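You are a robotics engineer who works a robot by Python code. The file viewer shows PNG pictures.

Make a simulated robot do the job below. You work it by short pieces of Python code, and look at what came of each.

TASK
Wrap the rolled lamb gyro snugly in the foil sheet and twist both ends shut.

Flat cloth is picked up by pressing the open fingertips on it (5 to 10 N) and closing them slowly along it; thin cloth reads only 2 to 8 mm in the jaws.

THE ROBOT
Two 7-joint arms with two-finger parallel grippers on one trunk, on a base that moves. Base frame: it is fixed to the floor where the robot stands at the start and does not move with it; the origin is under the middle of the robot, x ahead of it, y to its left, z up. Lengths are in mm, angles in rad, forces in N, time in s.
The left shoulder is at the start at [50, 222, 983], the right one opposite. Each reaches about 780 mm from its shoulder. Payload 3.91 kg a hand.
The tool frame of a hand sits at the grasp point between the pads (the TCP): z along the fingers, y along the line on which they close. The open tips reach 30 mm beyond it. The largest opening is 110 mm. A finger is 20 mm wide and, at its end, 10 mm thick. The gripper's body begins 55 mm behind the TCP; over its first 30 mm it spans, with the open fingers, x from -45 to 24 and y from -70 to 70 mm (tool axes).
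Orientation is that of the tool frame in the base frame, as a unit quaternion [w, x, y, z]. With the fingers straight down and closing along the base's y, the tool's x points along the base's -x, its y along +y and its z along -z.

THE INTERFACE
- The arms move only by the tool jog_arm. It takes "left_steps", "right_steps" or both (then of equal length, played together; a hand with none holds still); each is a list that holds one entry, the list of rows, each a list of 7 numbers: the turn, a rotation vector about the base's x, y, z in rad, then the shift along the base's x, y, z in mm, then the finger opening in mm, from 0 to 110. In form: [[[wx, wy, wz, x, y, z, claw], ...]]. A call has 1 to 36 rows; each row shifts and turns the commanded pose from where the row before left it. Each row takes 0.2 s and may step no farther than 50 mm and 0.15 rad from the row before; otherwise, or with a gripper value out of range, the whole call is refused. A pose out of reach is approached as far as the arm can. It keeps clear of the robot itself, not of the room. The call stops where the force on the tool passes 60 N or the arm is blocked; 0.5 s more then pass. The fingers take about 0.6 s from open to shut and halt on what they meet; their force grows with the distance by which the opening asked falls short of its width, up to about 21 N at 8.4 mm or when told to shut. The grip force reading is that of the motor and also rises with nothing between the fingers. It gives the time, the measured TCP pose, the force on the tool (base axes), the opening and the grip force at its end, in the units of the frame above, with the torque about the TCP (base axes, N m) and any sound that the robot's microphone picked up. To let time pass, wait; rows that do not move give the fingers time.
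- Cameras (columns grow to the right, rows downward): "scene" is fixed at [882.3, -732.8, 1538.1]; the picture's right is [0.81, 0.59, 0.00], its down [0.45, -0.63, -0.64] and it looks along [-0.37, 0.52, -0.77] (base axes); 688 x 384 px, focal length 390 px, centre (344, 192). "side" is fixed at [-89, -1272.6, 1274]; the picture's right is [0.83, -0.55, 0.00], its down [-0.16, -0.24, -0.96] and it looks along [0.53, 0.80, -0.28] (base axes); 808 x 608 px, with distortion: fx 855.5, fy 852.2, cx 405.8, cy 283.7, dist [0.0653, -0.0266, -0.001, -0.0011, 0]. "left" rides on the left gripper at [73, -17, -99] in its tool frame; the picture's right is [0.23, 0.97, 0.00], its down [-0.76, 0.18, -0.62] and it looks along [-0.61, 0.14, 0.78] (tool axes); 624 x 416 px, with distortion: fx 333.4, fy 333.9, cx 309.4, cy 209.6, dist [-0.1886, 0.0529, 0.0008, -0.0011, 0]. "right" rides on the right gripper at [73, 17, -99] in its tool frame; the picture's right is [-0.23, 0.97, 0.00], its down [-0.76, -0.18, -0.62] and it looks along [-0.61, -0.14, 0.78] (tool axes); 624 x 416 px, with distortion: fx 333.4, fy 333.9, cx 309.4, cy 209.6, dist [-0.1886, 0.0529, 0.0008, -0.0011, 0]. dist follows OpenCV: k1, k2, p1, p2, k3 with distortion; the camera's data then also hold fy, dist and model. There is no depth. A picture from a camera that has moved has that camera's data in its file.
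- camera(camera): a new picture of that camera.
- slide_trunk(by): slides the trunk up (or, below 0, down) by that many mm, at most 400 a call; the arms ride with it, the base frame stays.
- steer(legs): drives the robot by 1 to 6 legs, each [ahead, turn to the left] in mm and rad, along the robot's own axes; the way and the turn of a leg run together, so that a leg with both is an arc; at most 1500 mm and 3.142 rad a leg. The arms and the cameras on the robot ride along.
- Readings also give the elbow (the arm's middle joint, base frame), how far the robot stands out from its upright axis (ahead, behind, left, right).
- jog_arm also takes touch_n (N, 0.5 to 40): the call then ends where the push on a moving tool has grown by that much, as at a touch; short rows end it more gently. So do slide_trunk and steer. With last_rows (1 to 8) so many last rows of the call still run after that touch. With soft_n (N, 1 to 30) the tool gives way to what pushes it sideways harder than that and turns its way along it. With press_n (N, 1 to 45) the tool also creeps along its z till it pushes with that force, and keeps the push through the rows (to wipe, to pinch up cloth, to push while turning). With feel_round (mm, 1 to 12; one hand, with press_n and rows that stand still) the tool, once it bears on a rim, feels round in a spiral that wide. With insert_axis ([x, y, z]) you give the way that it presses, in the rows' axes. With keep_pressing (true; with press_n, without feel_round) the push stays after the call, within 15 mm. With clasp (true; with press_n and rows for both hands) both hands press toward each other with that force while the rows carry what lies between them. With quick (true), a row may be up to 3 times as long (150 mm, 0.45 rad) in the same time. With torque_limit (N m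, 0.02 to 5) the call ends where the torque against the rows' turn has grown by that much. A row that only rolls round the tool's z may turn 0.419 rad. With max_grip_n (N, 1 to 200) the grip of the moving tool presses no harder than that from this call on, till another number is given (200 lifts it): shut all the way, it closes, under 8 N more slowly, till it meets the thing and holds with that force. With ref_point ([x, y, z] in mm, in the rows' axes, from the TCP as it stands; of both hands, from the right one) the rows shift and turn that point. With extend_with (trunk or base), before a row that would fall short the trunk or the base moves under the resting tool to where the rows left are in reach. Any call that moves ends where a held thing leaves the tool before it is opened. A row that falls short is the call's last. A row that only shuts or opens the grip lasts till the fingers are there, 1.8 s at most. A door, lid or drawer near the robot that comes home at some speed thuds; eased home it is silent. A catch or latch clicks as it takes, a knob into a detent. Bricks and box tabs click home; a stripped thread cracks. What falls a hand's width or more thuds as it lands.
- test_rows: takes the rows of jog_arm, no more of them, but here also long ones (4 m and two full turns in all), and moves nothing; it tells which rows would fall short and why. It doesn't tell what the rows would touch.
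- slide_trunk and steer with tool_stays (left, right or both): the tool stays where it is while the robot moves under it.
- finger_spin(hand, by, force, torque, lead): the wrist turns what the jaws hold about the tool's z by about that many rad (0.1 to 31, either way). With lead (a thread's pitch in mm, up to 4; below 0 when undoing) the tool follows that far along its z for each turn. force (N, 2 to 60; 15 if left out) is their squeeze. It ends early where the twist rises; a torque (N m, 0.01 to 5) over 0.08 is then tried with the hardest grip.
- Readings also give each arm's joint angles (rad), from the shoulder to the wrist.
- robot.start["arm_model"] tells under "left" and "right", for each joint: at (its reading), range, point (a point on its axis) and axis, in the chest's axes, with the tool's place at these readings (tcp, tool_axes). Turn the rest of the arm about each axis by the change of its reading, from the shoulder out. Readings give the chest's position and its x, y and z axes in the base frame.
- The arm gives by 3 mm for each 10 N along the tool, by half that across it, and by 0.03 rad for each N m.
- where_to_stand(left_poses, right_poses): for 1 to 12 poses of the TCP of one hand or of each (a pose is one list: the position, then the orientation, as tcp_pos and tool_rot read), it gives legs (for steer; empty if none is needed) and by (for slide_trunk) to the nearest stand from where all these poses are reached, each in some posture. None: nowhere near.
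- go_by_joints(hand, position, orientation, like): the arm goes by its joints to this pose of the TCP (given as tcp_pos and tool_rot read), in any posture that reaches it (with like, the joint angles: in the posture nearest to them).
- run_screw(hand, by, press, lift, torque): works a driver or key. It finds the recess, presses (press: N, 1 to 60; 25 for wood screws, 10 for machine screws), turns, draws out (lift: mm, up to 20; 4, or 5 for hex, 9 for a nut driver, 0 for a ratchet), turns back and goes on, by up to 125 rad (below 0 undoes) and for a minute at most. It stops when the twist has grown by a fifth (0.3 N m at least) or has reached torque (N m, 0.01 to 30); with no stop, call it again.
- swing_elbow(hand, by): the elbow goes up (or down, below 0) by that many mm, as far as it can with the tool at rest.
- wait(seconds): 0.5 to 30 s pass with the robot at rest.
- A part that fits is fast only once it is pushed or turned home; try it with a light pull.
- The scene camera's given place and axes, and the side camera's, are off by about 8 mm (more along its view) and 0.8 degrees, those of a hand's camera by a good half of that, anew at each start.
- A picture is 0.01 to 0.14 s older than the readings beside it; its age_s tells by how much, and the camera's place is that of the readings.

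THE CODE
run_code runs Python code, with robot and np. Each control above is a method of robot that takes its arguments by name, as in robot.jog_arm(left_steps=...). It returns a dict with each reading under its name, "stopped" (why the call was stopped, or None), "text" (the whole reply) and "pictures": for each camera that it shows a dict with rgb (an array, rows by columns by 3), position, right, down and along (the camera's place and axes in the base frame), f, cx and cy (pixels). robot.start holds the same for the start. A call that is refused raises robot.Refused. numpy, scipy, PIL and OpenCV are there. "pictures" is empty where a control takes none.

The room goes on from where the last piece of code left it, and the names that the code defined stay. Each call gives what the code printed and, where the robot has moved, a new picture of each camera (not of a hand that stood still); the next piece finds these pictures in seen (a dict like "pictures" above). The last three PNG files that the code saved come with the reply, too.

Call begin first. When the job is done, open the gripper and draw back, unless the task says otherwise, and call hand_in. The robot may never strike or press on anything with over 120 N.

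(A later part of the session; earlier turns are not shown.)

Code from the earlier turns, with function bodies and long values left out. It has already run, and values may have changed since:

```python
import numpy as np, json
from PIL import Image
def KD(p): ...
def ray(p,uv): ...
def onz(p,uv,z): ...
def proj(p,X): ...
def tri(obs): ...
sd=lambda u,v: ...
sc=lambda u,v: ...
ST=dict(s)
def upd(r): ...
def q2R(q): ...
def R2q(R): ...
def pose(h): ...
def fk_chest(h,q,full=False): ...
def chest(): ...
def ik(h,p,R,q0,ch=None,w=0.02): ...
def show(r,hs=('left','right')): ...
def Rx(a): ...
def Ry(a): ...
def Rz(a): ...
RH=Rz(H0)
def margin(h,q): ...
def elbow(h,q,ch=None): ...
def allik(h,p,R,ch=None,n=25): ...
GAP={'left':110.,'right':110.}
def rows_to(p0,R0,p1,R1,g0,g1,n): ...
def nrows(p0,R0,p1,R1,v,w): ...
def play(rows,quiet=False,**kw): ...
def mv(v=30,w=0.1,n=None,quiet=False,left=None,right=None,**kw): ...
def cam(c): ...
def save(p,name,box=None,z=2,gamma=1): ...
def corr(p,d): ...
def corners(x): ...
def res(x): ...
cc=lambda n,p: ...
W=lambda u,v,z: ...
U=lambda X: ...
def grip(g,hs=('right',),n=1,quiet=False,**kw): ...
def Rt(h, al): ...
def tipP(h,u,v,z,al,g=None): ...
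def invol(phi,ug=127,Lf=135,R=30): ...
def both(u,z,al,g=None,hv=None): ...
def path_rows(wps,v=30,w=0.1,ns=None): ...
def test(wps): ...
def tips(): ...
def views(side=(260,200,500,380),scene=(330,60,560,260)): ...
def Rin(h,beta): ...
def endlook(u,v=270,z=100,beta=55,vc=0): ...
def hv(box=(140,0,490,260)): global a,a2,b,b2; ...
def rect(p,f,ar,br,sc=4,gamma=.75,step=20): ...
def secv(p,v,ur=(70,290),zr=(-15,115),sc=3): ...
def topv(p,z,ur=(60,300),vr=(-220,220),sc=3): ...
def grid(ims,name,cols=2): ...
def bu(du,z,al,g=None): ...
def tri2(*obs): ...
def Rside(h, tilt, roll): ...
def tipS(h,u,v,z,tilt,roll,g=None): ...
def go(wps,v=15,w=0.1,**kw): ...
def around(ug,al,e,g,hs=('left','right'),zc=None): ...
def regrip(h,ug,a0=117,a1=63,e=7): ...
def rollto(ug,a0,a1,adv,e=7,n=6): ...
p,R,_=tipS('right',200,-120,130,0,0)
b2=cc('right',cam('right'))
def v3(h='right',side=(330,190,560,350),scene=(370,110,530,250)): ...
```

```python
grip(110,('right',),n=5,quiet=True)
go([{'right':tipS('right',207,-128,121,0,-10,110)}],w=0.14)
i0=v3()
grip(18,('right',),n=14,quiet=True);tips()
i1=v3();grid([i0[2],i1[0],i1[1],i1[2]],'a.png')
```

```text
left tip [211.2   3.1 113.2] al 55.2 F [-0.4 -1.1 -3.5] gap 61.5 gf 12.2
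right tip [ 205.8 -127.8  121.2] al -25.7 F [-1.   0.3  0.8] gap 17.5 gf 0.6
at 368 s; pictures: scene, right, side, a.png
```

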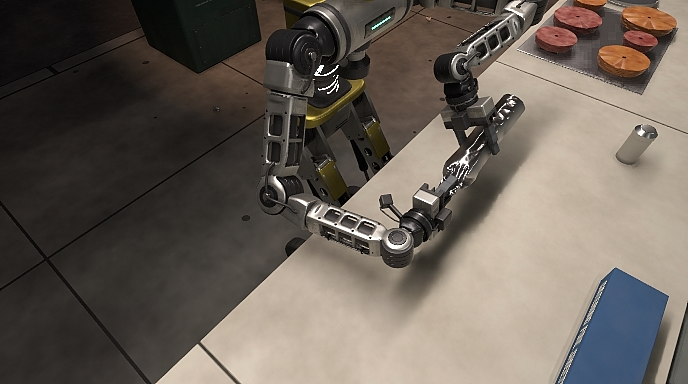

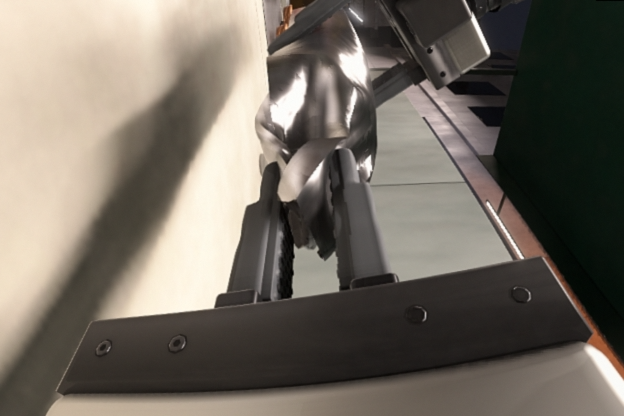

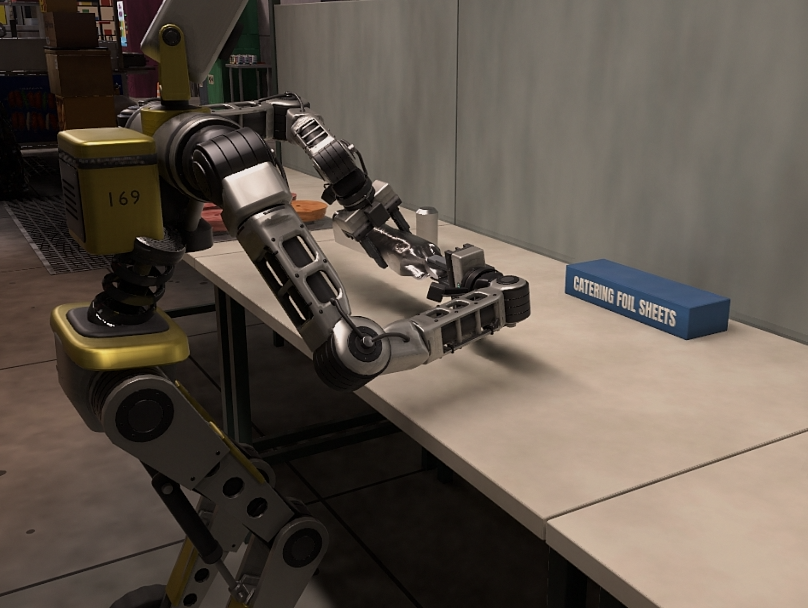

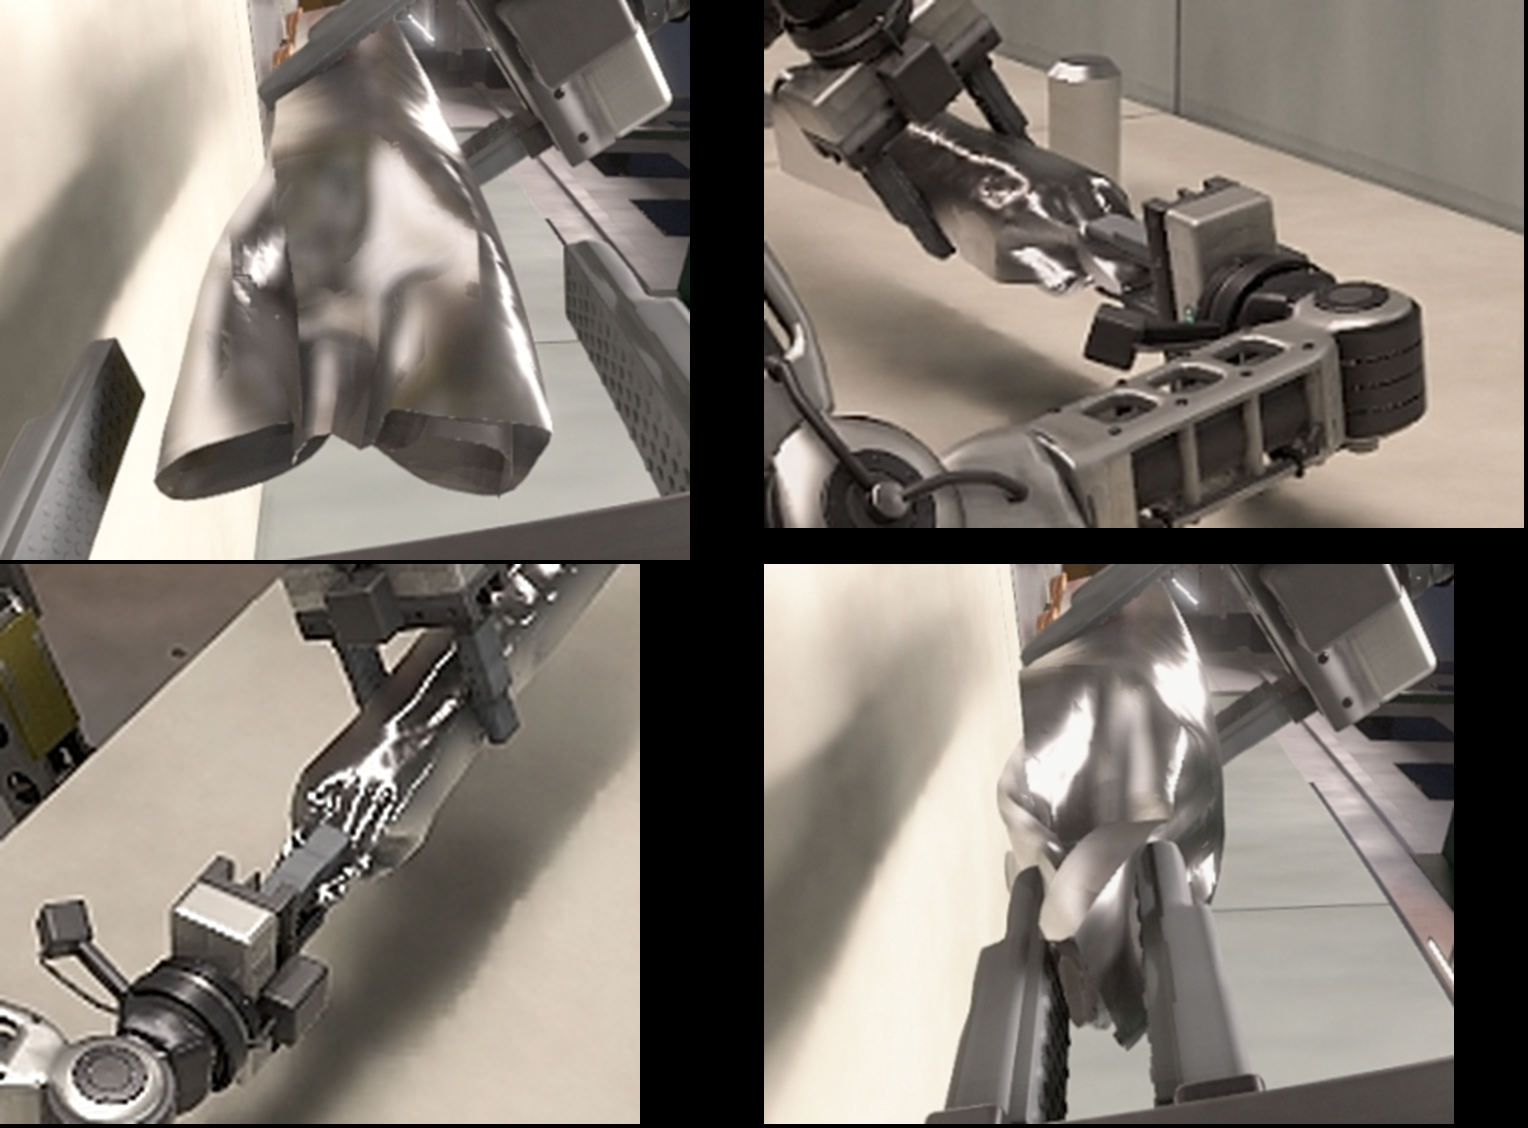

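```python
print(U(ST['right_elbow']),ST['right_joint angles'])
grip(90,('right',),n=4,quiet=True)
i0=v3()
go([{'right':tipS('right',207,-128,121,0,65,90)}],w=0.14)
i1=v3()
grip(16,('right',),n=10,quiet=True);tips()
grip(80,('right',),n=4,quiet=True)
go([{'right':tipS('right',207,-128,121,0,125,80)}],w=0.14)
i2=v3()
grip(16,('right',),n=9,quiet=True);tips()
grip(80,('right',),n=4,quiet=True)
i3=v3()
grid([i0[2],i1[2],i2[2],i3[2]],'a.png');grid(i3[:2],'b.png');print(U(ST['right_elbow']),ST['right_joint angles'])
```

```text
[ -80.7 -386.1  100.3] [0.276, 0.606, -0.22, 1.541, 2.19, -1.393, -0.049]
left tip [211.3   3.3 113.1] al 55.1 F [ 0.8 -1.  -2.7] gap 61.5 gf 12.5
right tip [ 207.6 -128.9  120.5] al -148.5 F [-0.   0.3 -0.6] gap 15.8 gf 0.9
left tip [211.3   3.3 113.1] al 55.1 F [-0.1 -0.3 -3. ] gap 61.5 gf 12.3
right tip [ 207.1 -127.   119.2] al -127.3 F [-0.7  1.   0.2] gap 15.3 gf 0.6
[ -67.8 -436.4  157.2] [0.44, 0.852, -0.632, 1.527, 2.539, -1.203, 2.086]
at 384 s; pictures: scene, right, side, a.png, b.png
```

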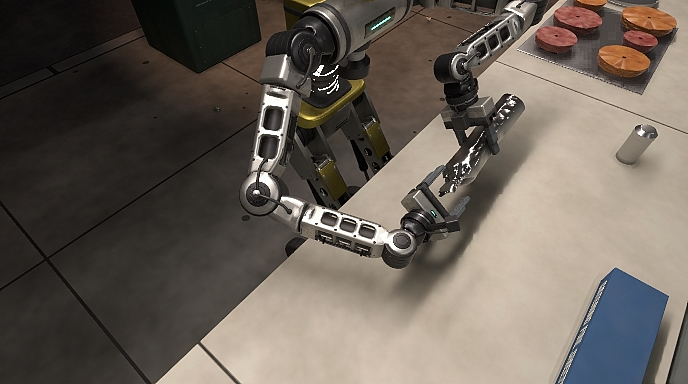

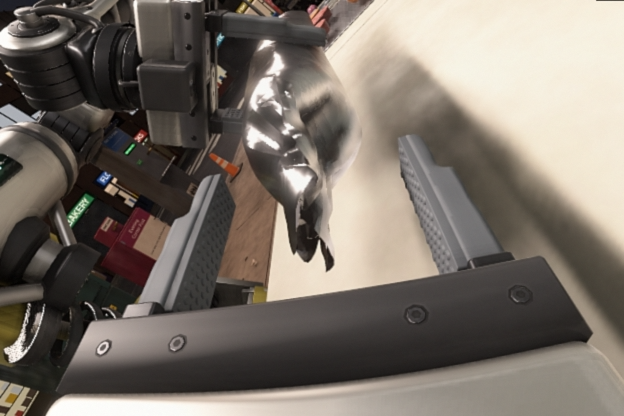

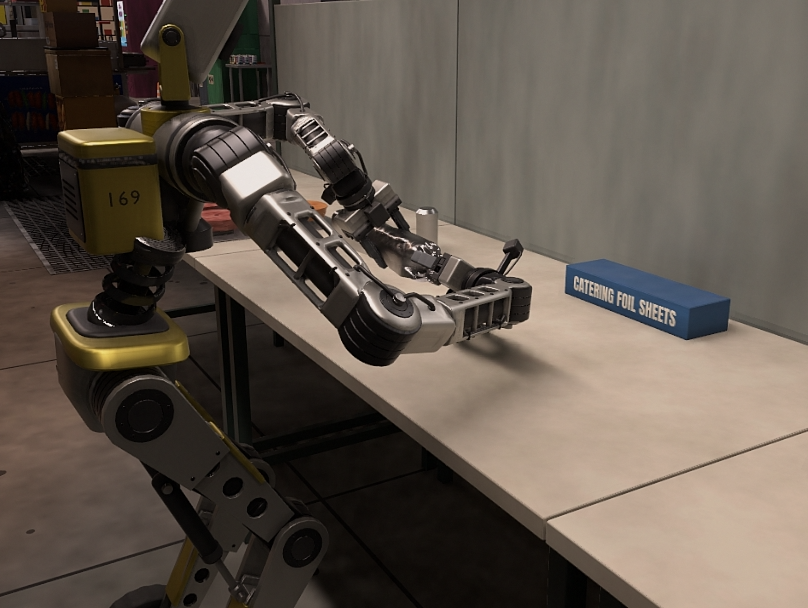

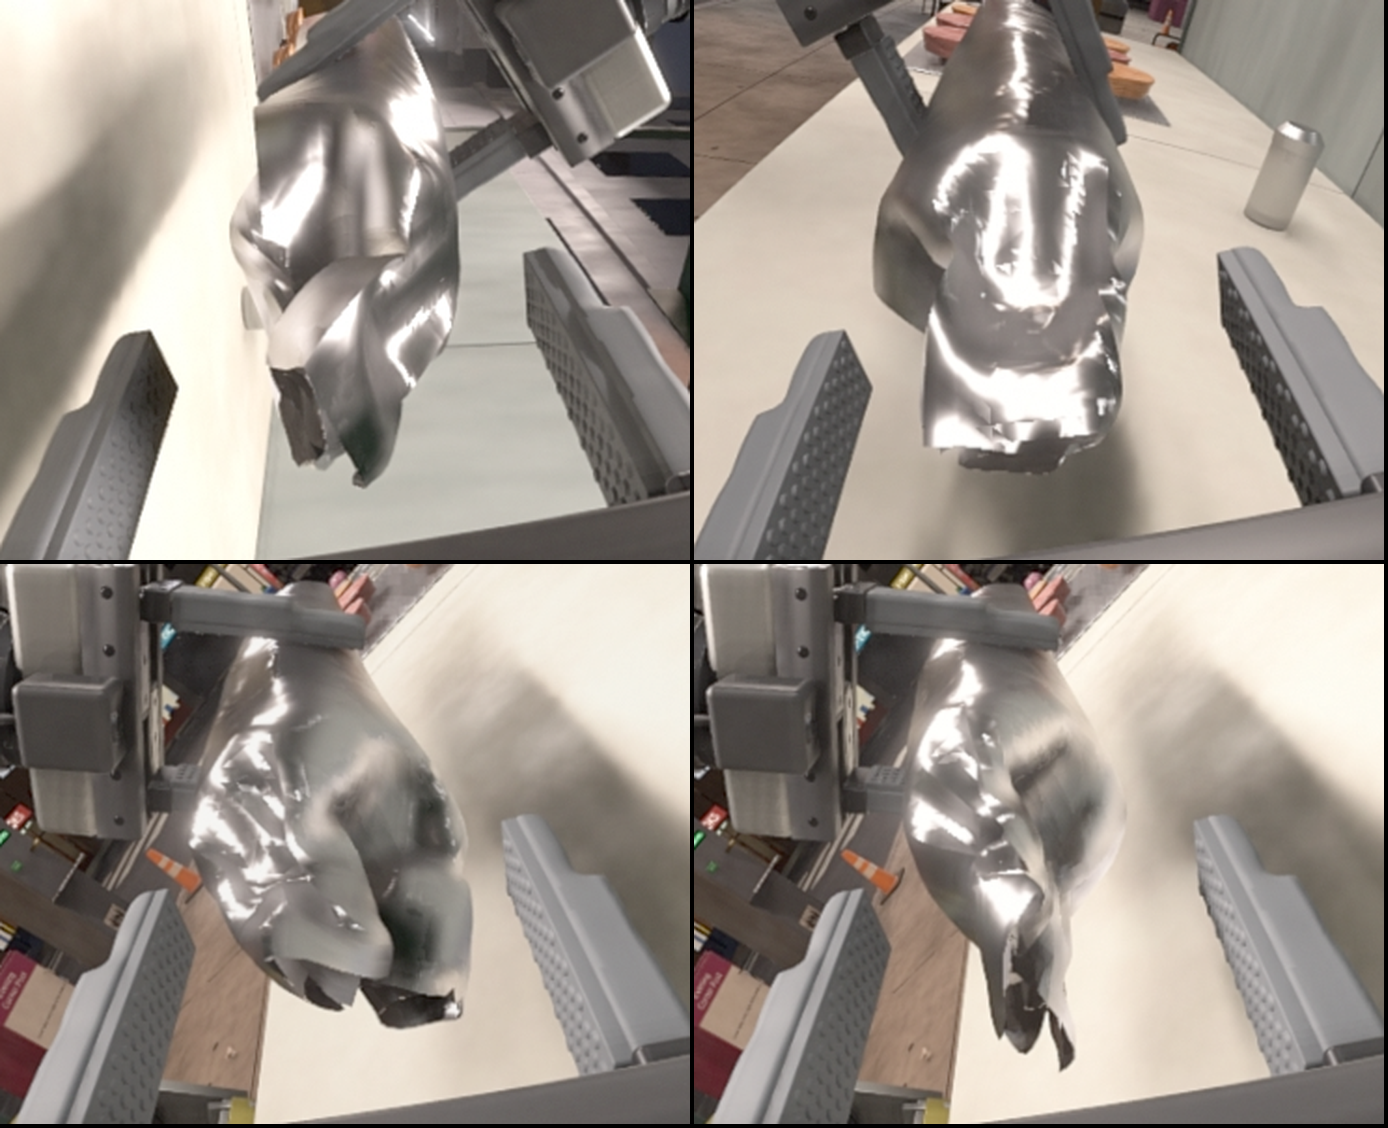

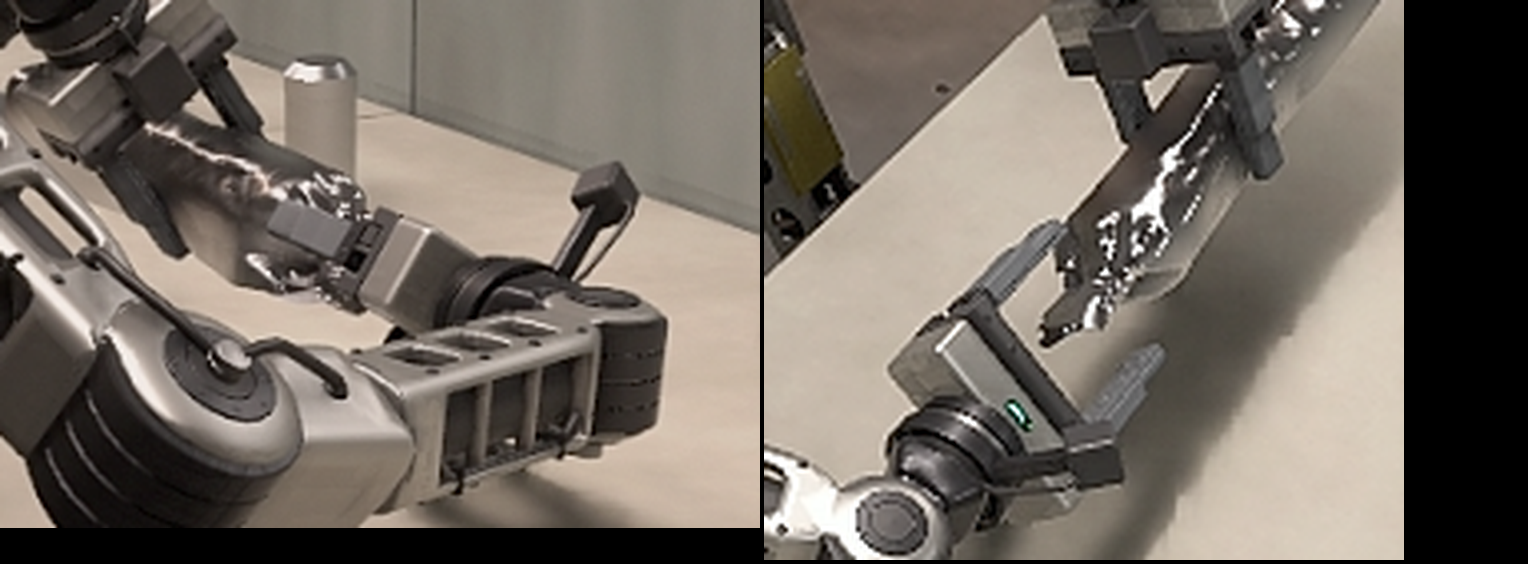

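```python
def still(h,n=4):
    play({h:[[0,0,0,0,0,0,GAP[h]]]*n},quiet=True)
def rd(h):
    sg=1 if h=='right' else -1
    p,R=pose(h);F=RH.T@np.array(ST[h+'_force']);T=RH.T@np.array(ST[h+'_torque'])
    o='left' if h=='right' else 'right';Fo=RH.T@np.array(ST[o+'_force'])
    return U(p+30*R[:,2]),sg*F[1],F,T,Fo
def tstep(h,droll,din,n=None,du=0,dz=0):
    # droll deg about the hand's own axis (Rside sense), din mm toward the gyro
    sg=1 if h=='left' else -1
    p,R=pose(h);z=R[:,2];n=n or max(1,int(np.ceil(abs(droll)/6)),int(np.ceil(abs(din)/1.0)))
    w=-sg*z*np.radians(droll)/n;d=(z*din+RH@np.array([du,0,dz]))/n
    return play({h:[[*map(float,w),*map(float,d),GAP[h]]]*n+[[0,0,0,0,0,0,GAP[h]]]*3},quiet=True)
def rep(h,tag=''):
    t,ten,F,T,Fo=rd(h);print(tag,'tip',t,'ten %.1f'%ten,'F',F.round(1),'T',T.round(2),'Fother',Fo.round(1),'gap',ST[h+'_finger_gap'],'q7',ST[h+'_joint angles'][6]);return ten
go([{'right':tipS('right',207,-140,121,0,160,80)}],w=0.14)
still('right');rep('right','free')
grip(0,('right',),n=12,quiet=True,max_grip_n=200);still('right');rep('right','shut')
for i in range(6):
    tstep('right',0,-1.5);ten=rep('right')
    if ten>2.5: break
grid(v3(),'a.png')
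```

```text
free tip [ 206.9 -140.2  123.1] ten -1.3 F [ 0.3 -1.3  0.6] T [-0.03  0.02 -0.01] Fother [ 0.3  0.3 -2.8] gap 79.3 q7 2.672
shut tip [ 205.8 -139.6  122.7] ten 0.7 F [-1.   0.7  1.1] T [ 0.   -0.03 -0.01] Fother [-0.  -0.9 -3.1] gap 2.3 q7 2.669
 tip [ 204.7 -140.2  123. ] ten 1.7 F [ 0.2  1.7 -1.1] T [ 0.07 -0.03  0.02] Fother [-0.8 -2.3 -2.9] gap 2.3 q7 2.667
 tip [ 205.5 -142.5  122.7] ten 2.9 F [ 0.1  2.9 -0.3] T [ 0.   -0.03  0.01] Fother [-0.4 -3.  -2.5] gap 2.3 q7 2.667
at 394 s; pictures: scene, right, side, a.png
```

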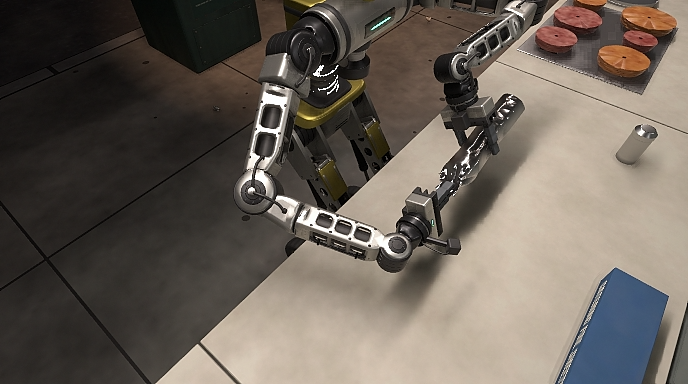

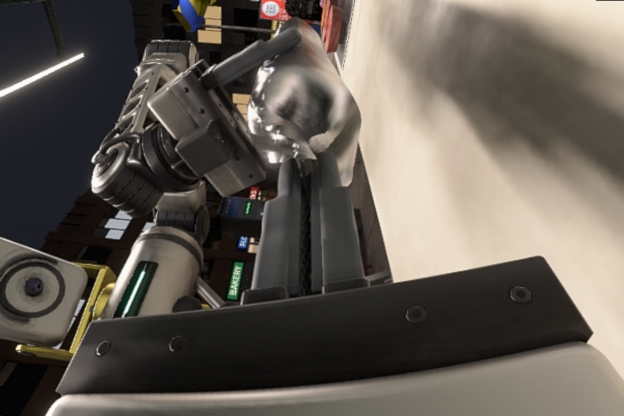

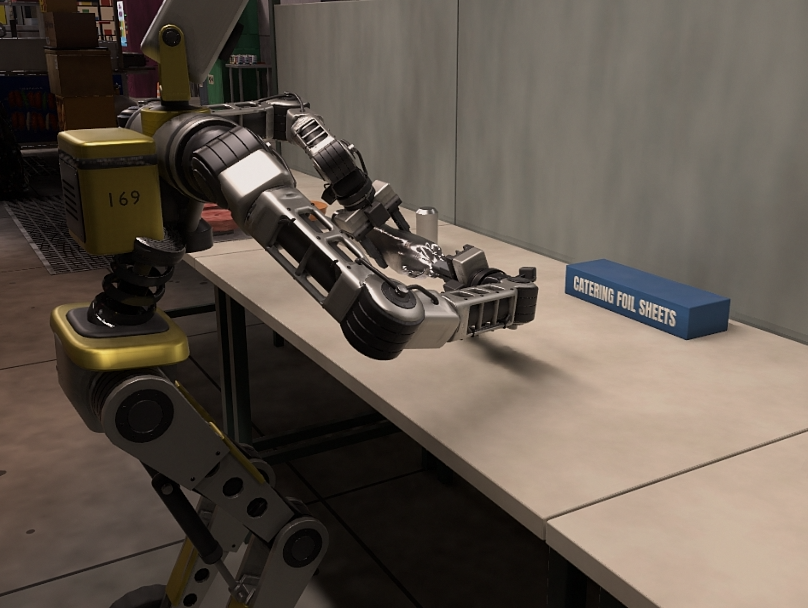

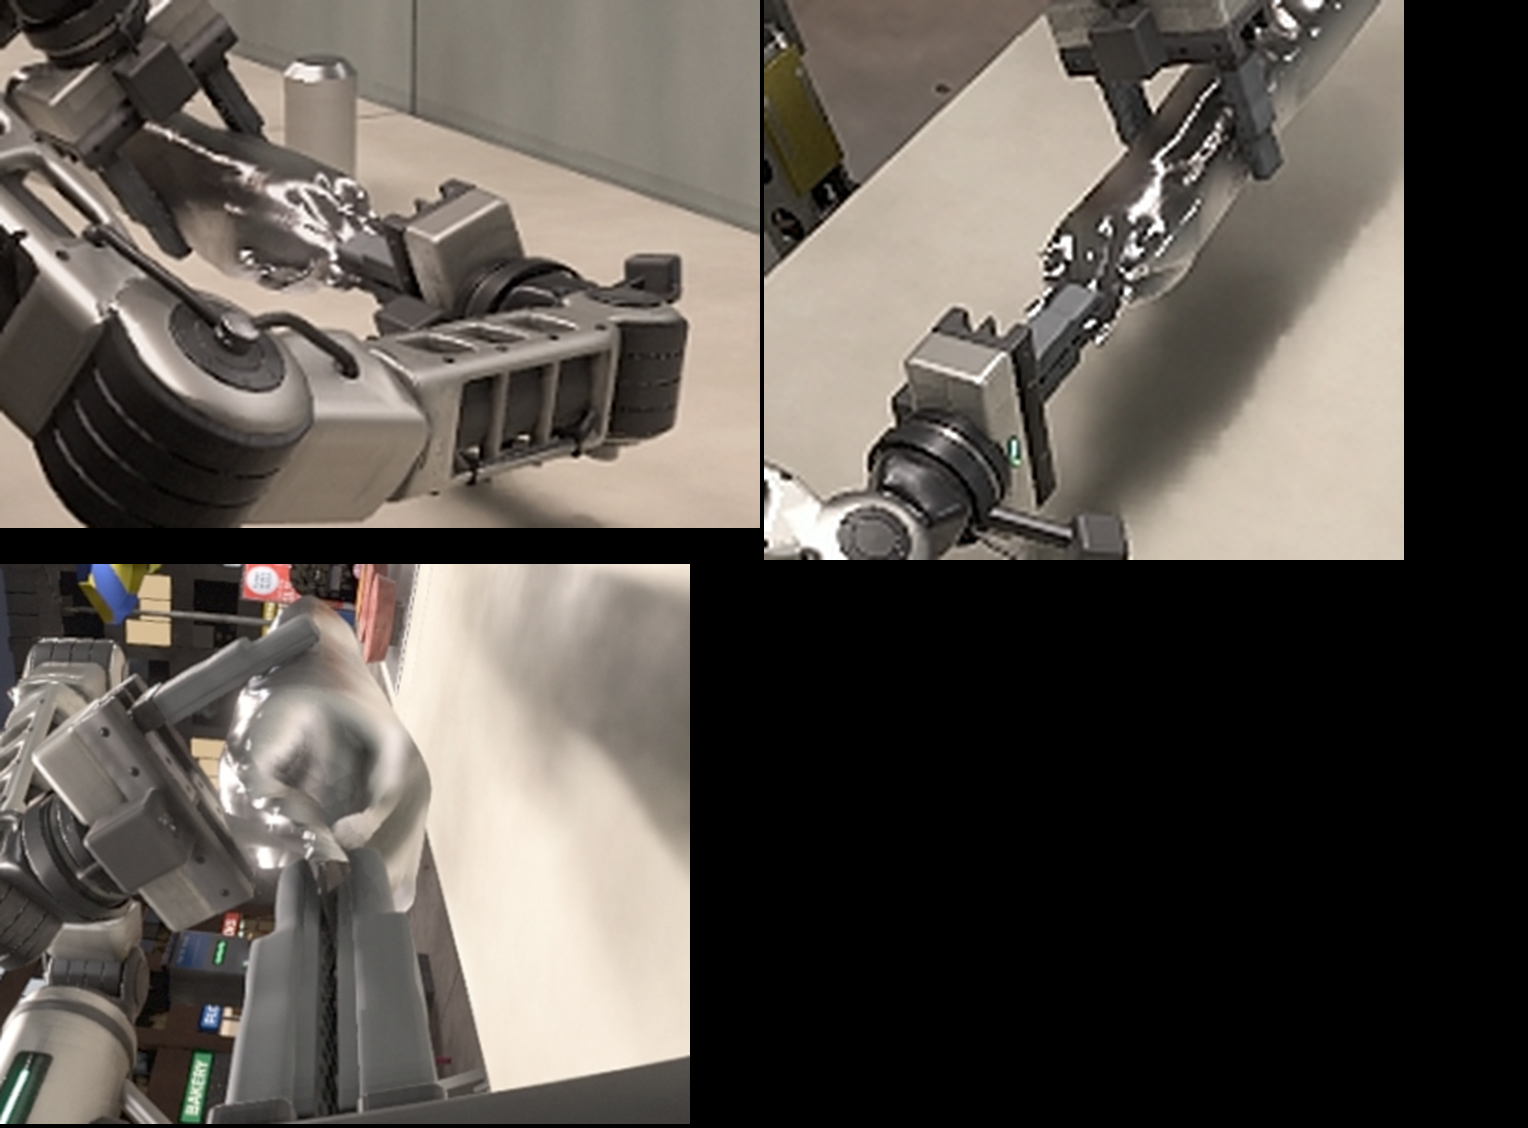

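```python
TW={'left':0,'right':0}
def twist(h,deg,tgt=2.5,step=20,ff=0.6):
    n=int(round(abs(deg)/step));ten=rd(h)[1]
    for i in range(n):
        din=float(np.clip(ff+0.6*(ten-tgt),-1.5,4))
        r=tstep(h,np.sign(deg)*step,din);TW[h]+=step
        t,ten,F,T,Fo=rd(h);sg=1 if h=='right' else -1;ten=(ten-sg*Fo[1])/2
        print(TW[h],'tip',t,'ten %.1f'%ten,'F',F.round(1),'Tv %.2f'%T[1],'gap',ST[h+'_finger_gap'],'q7',ST[h+'_joint angles'][6])
        if r.get('stopped') or ten>9: break
twist('right',-80);i0=v3()
twist('right',-100);i1=v3()
grid([i0[2],i1[2],i1[0],i1[1]],'a.png')
```

```text
20 tip [ 206.4 -141.8  123.3] ten 1.3 F [ 0.6  0.8 -1. ] Tv 0.03 gap 2.3 q7 2.365
40 tip [ 205.4 -140.9  121. ] ten 1.4 F [0.7 0.9 0.2] Tv 0.02 gap 2.3 q7 2.049
60 tip [ 204.8 -141.7  122.1] ten 3.5 F [-0.7  3.3  0.2] Tv 0.03 gap 2.3 q7 1.738
80 tip [ 206.6 -141.8  122. ] ten 3.2 F [-0.6  3.  -0.1] Tv 0.04 gap 2.3 q7 1.421
100 tip [ 205.8 -139.9  122. ] ten 2.8 F [-0.2  2.9 -0.2] Tv 0.03 gap 2.2 q7 1.11
120 tip [ 205.9 -139.4  121.9] ten 3.1 F [-0.9  3.4 -0.7] Tv 0.03 gap 2.2 q7 0.794
140 tip [ 204.7 -138.1  123.4] ten 2.6 F [ 0.6  2.8 -0.2] Tv 0.04 gap 2.2 q7 0.475
160 tip [ 204.6 -137.6  123.2] ten 2.7 F [1.1 2.6 0.7] Tv 0.08 gap 2.2 q7 0.15
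180 tip [ 205.8 -135.7  123. ] ten 2.3 F [-1.3  2.  -0.1] Tv 0.05 gap 2.2 q7 -0.18
at 408 s; pictures: scene, right, side, a.png
```

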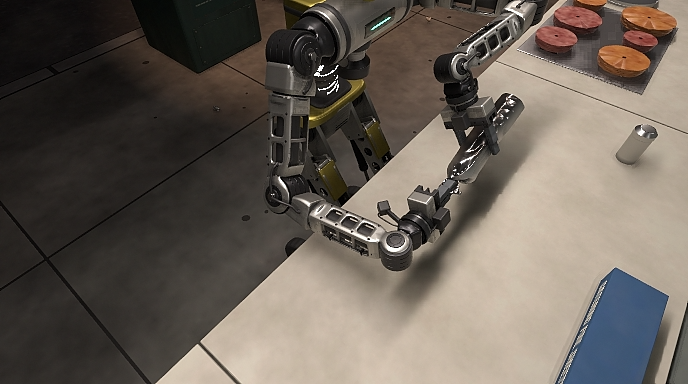

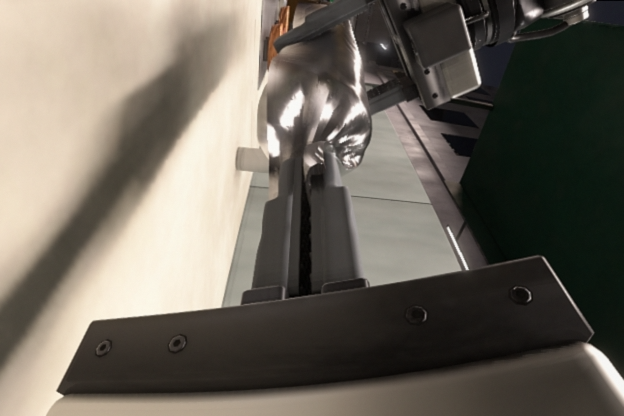

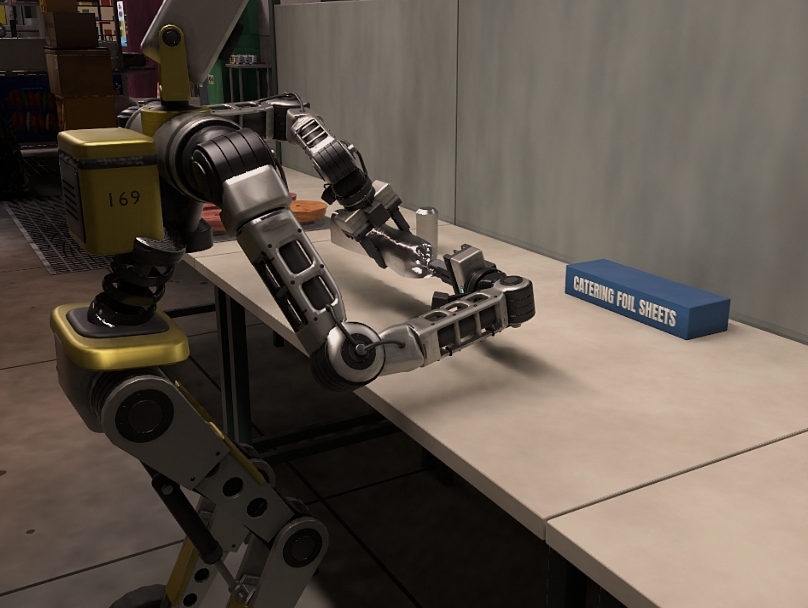

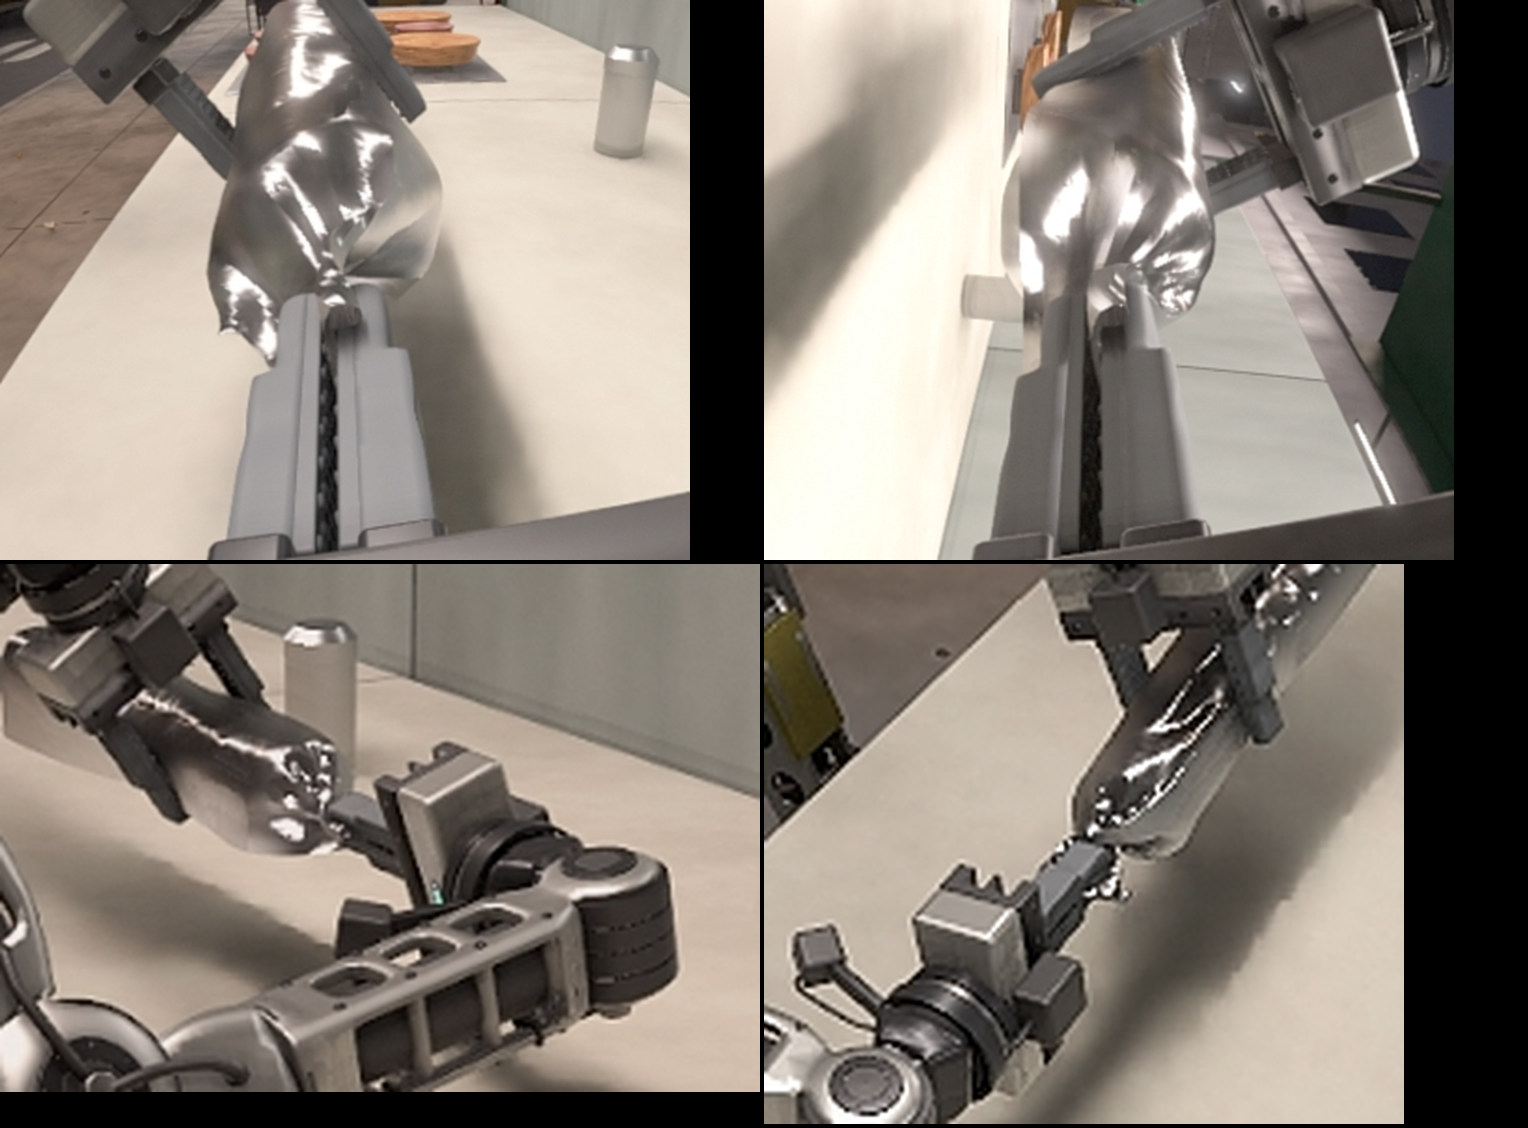

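```python
twist('right',-60,ff=1.0);i0=v3()
twist('right',-80,ff=1.0);i1=v3()
grid([i0[2],i1[2],i1[0],i1[1]],'a.png');print(U(ST['right_elbow']))
```

```text
200 tip [ 205.6 -135.4  123.4] ten 2.5 F [-1.2  2.4  0.2] Tv 0.05 gap 2.2 q7 -0.501
220 tip [ 205.9 -133.9  122.4] ten 2.5 F [-0.2  2.7  0.2] Tv 0.02 gap 2.1 q7 -0.836
240 tip [ 205.8 -133.3  122.2] ten 2.7 F [ 0.1  2.6 -0.1] Tv 0.01 gap 2.1 q7 -1.171
260 tip [ 204.8 -132.7  123.2] ten 2.0 F [-0.1  2.5  0.3] Tv 0.02 gap 2.1 q7 -1.499
280 tip [ 205.5 -132.6  122.9] ten 1.7 F [ 0.6  1.4 -0.1] Tv 0.02 gap 2.1 q7 -1.836
300 tip [ 205.2 -132.   122.5] ten 1.5 F [-0.2  1.6 -0.9] Tv 0.04 gap 2.1 q7 -2.173
320 tip [ 205.6 -131.5  122. ] ten 1.2 F [ 0.1  1.8 -0.2] Tv -0.03 gap 2.1 q7 -2.52
[ -68.9 -307.    64.5]
at 419 s; pictures: scene, right, side, a.png
```

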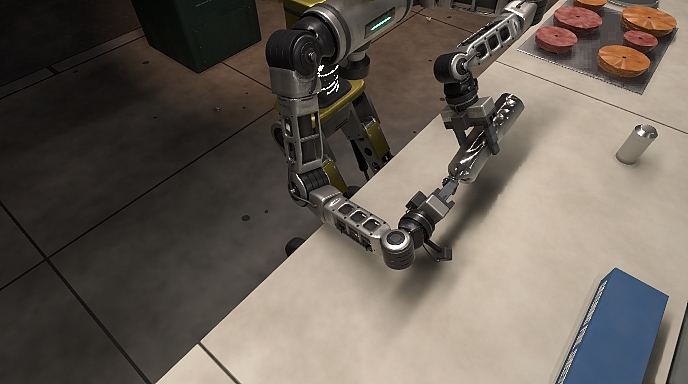

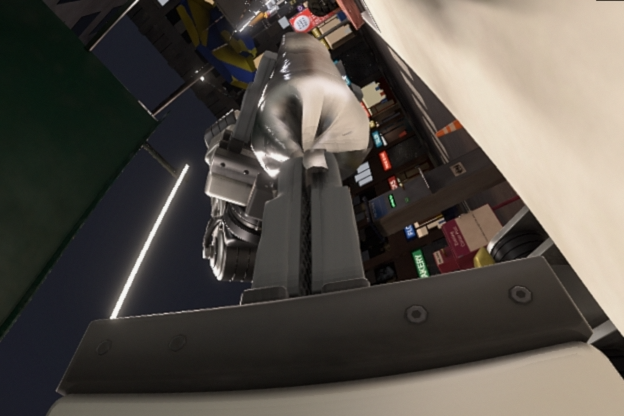

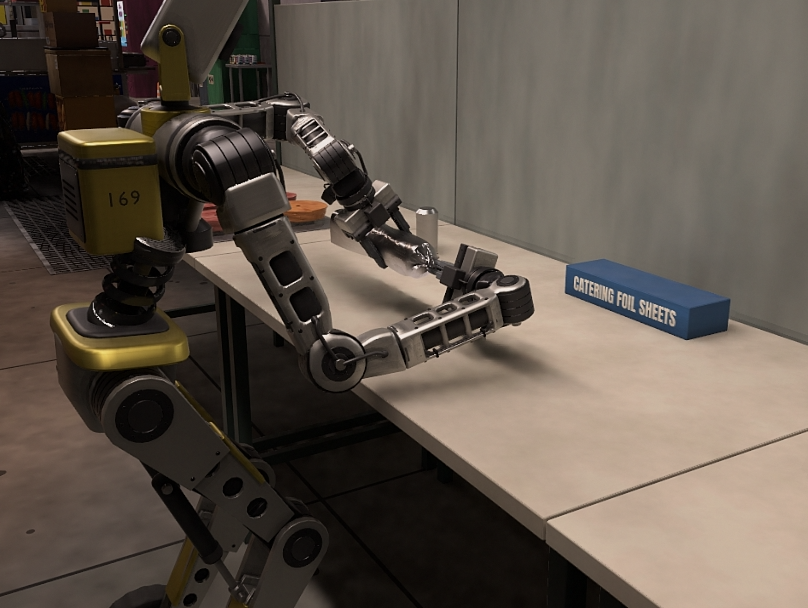

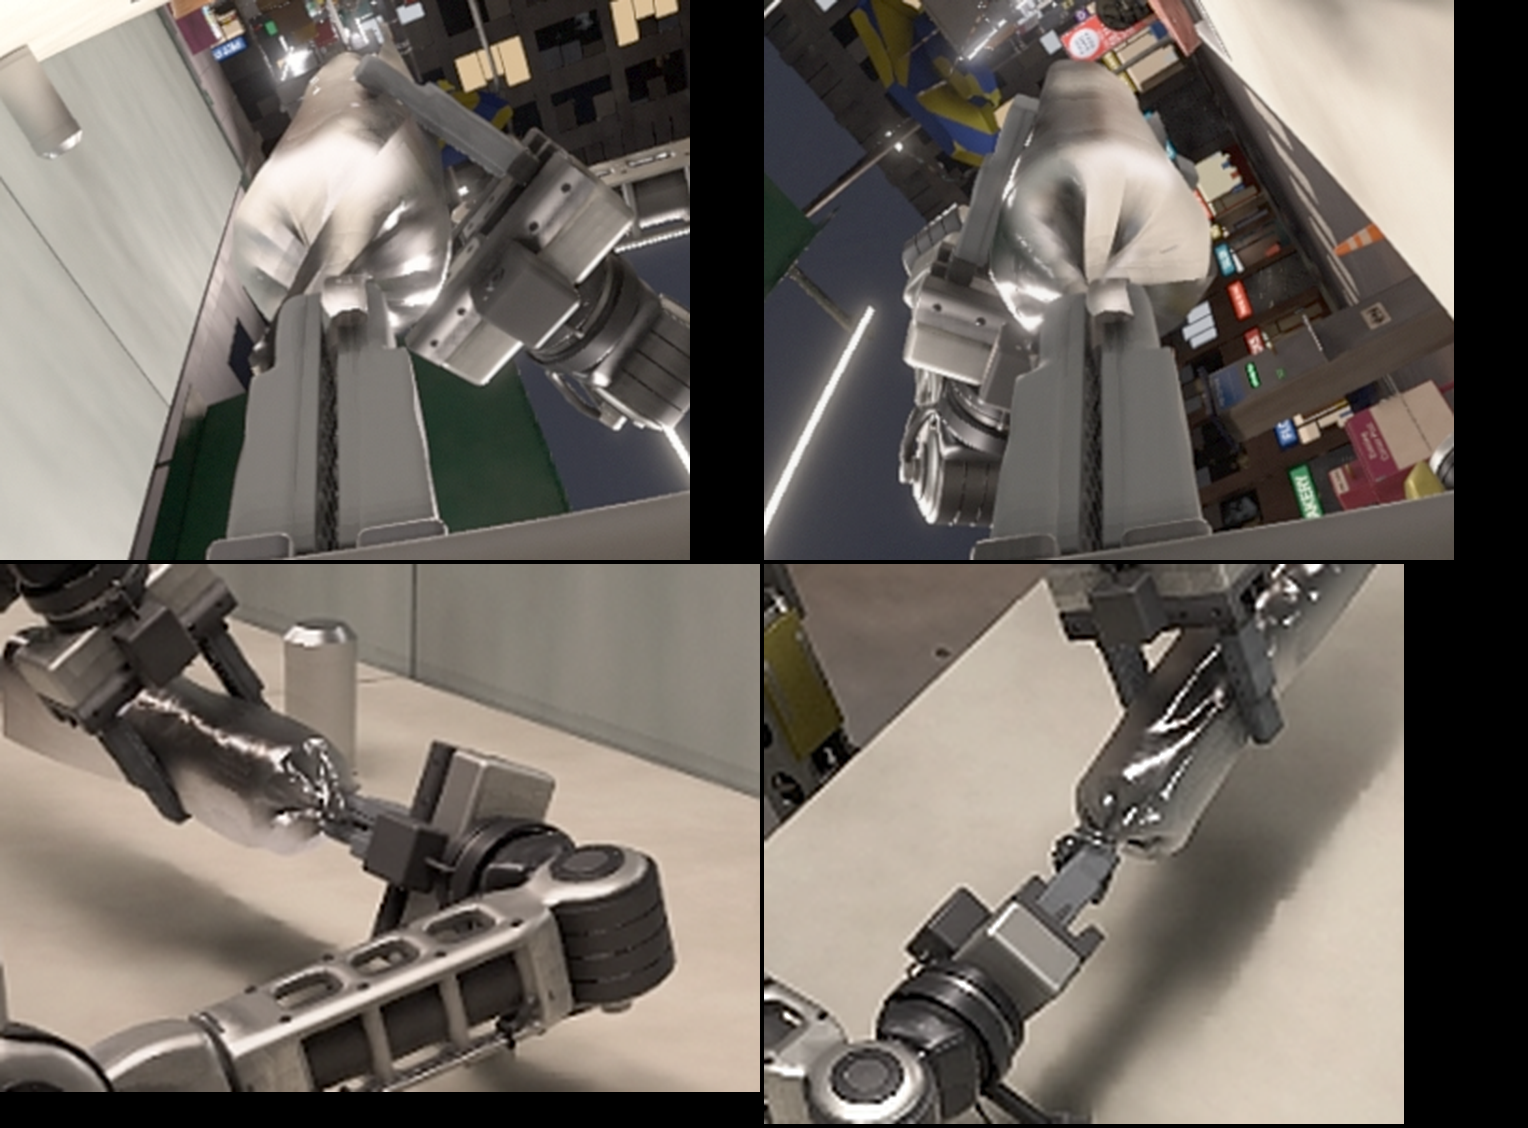

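```python
grip(60,('right',),n=8,quiet=True)
def shot(h,box=(170,40,450,280),g=.7,z=2.6):
    p=cam(h);im=Image.fromarray((255*(p['rgb']/255.)**g).astype(np.uint8)).crop(box);return im.resize((int(im.width*z),int(im.height*z)),Image.LANCZOS)
ims=[shot('right')]
grip(100,('right',),n=2,quiet=True)
r=robot.swing_elbow(hand='right',by=90);upd(r)
for ro in(-70,20,110):
    go([{'right':tipS('right',206,-118,122,0,ro,100)}],w=0.14);ims.append(shot('right'))
grid(ims,'a.png');grid(v3()[:2],'b.png');print(U(ST['right_elbow']))
```

```text
[ -63.9 -439.2  156.8]
at 442 s; pictures: scene, right, side, a.png, b.png
```

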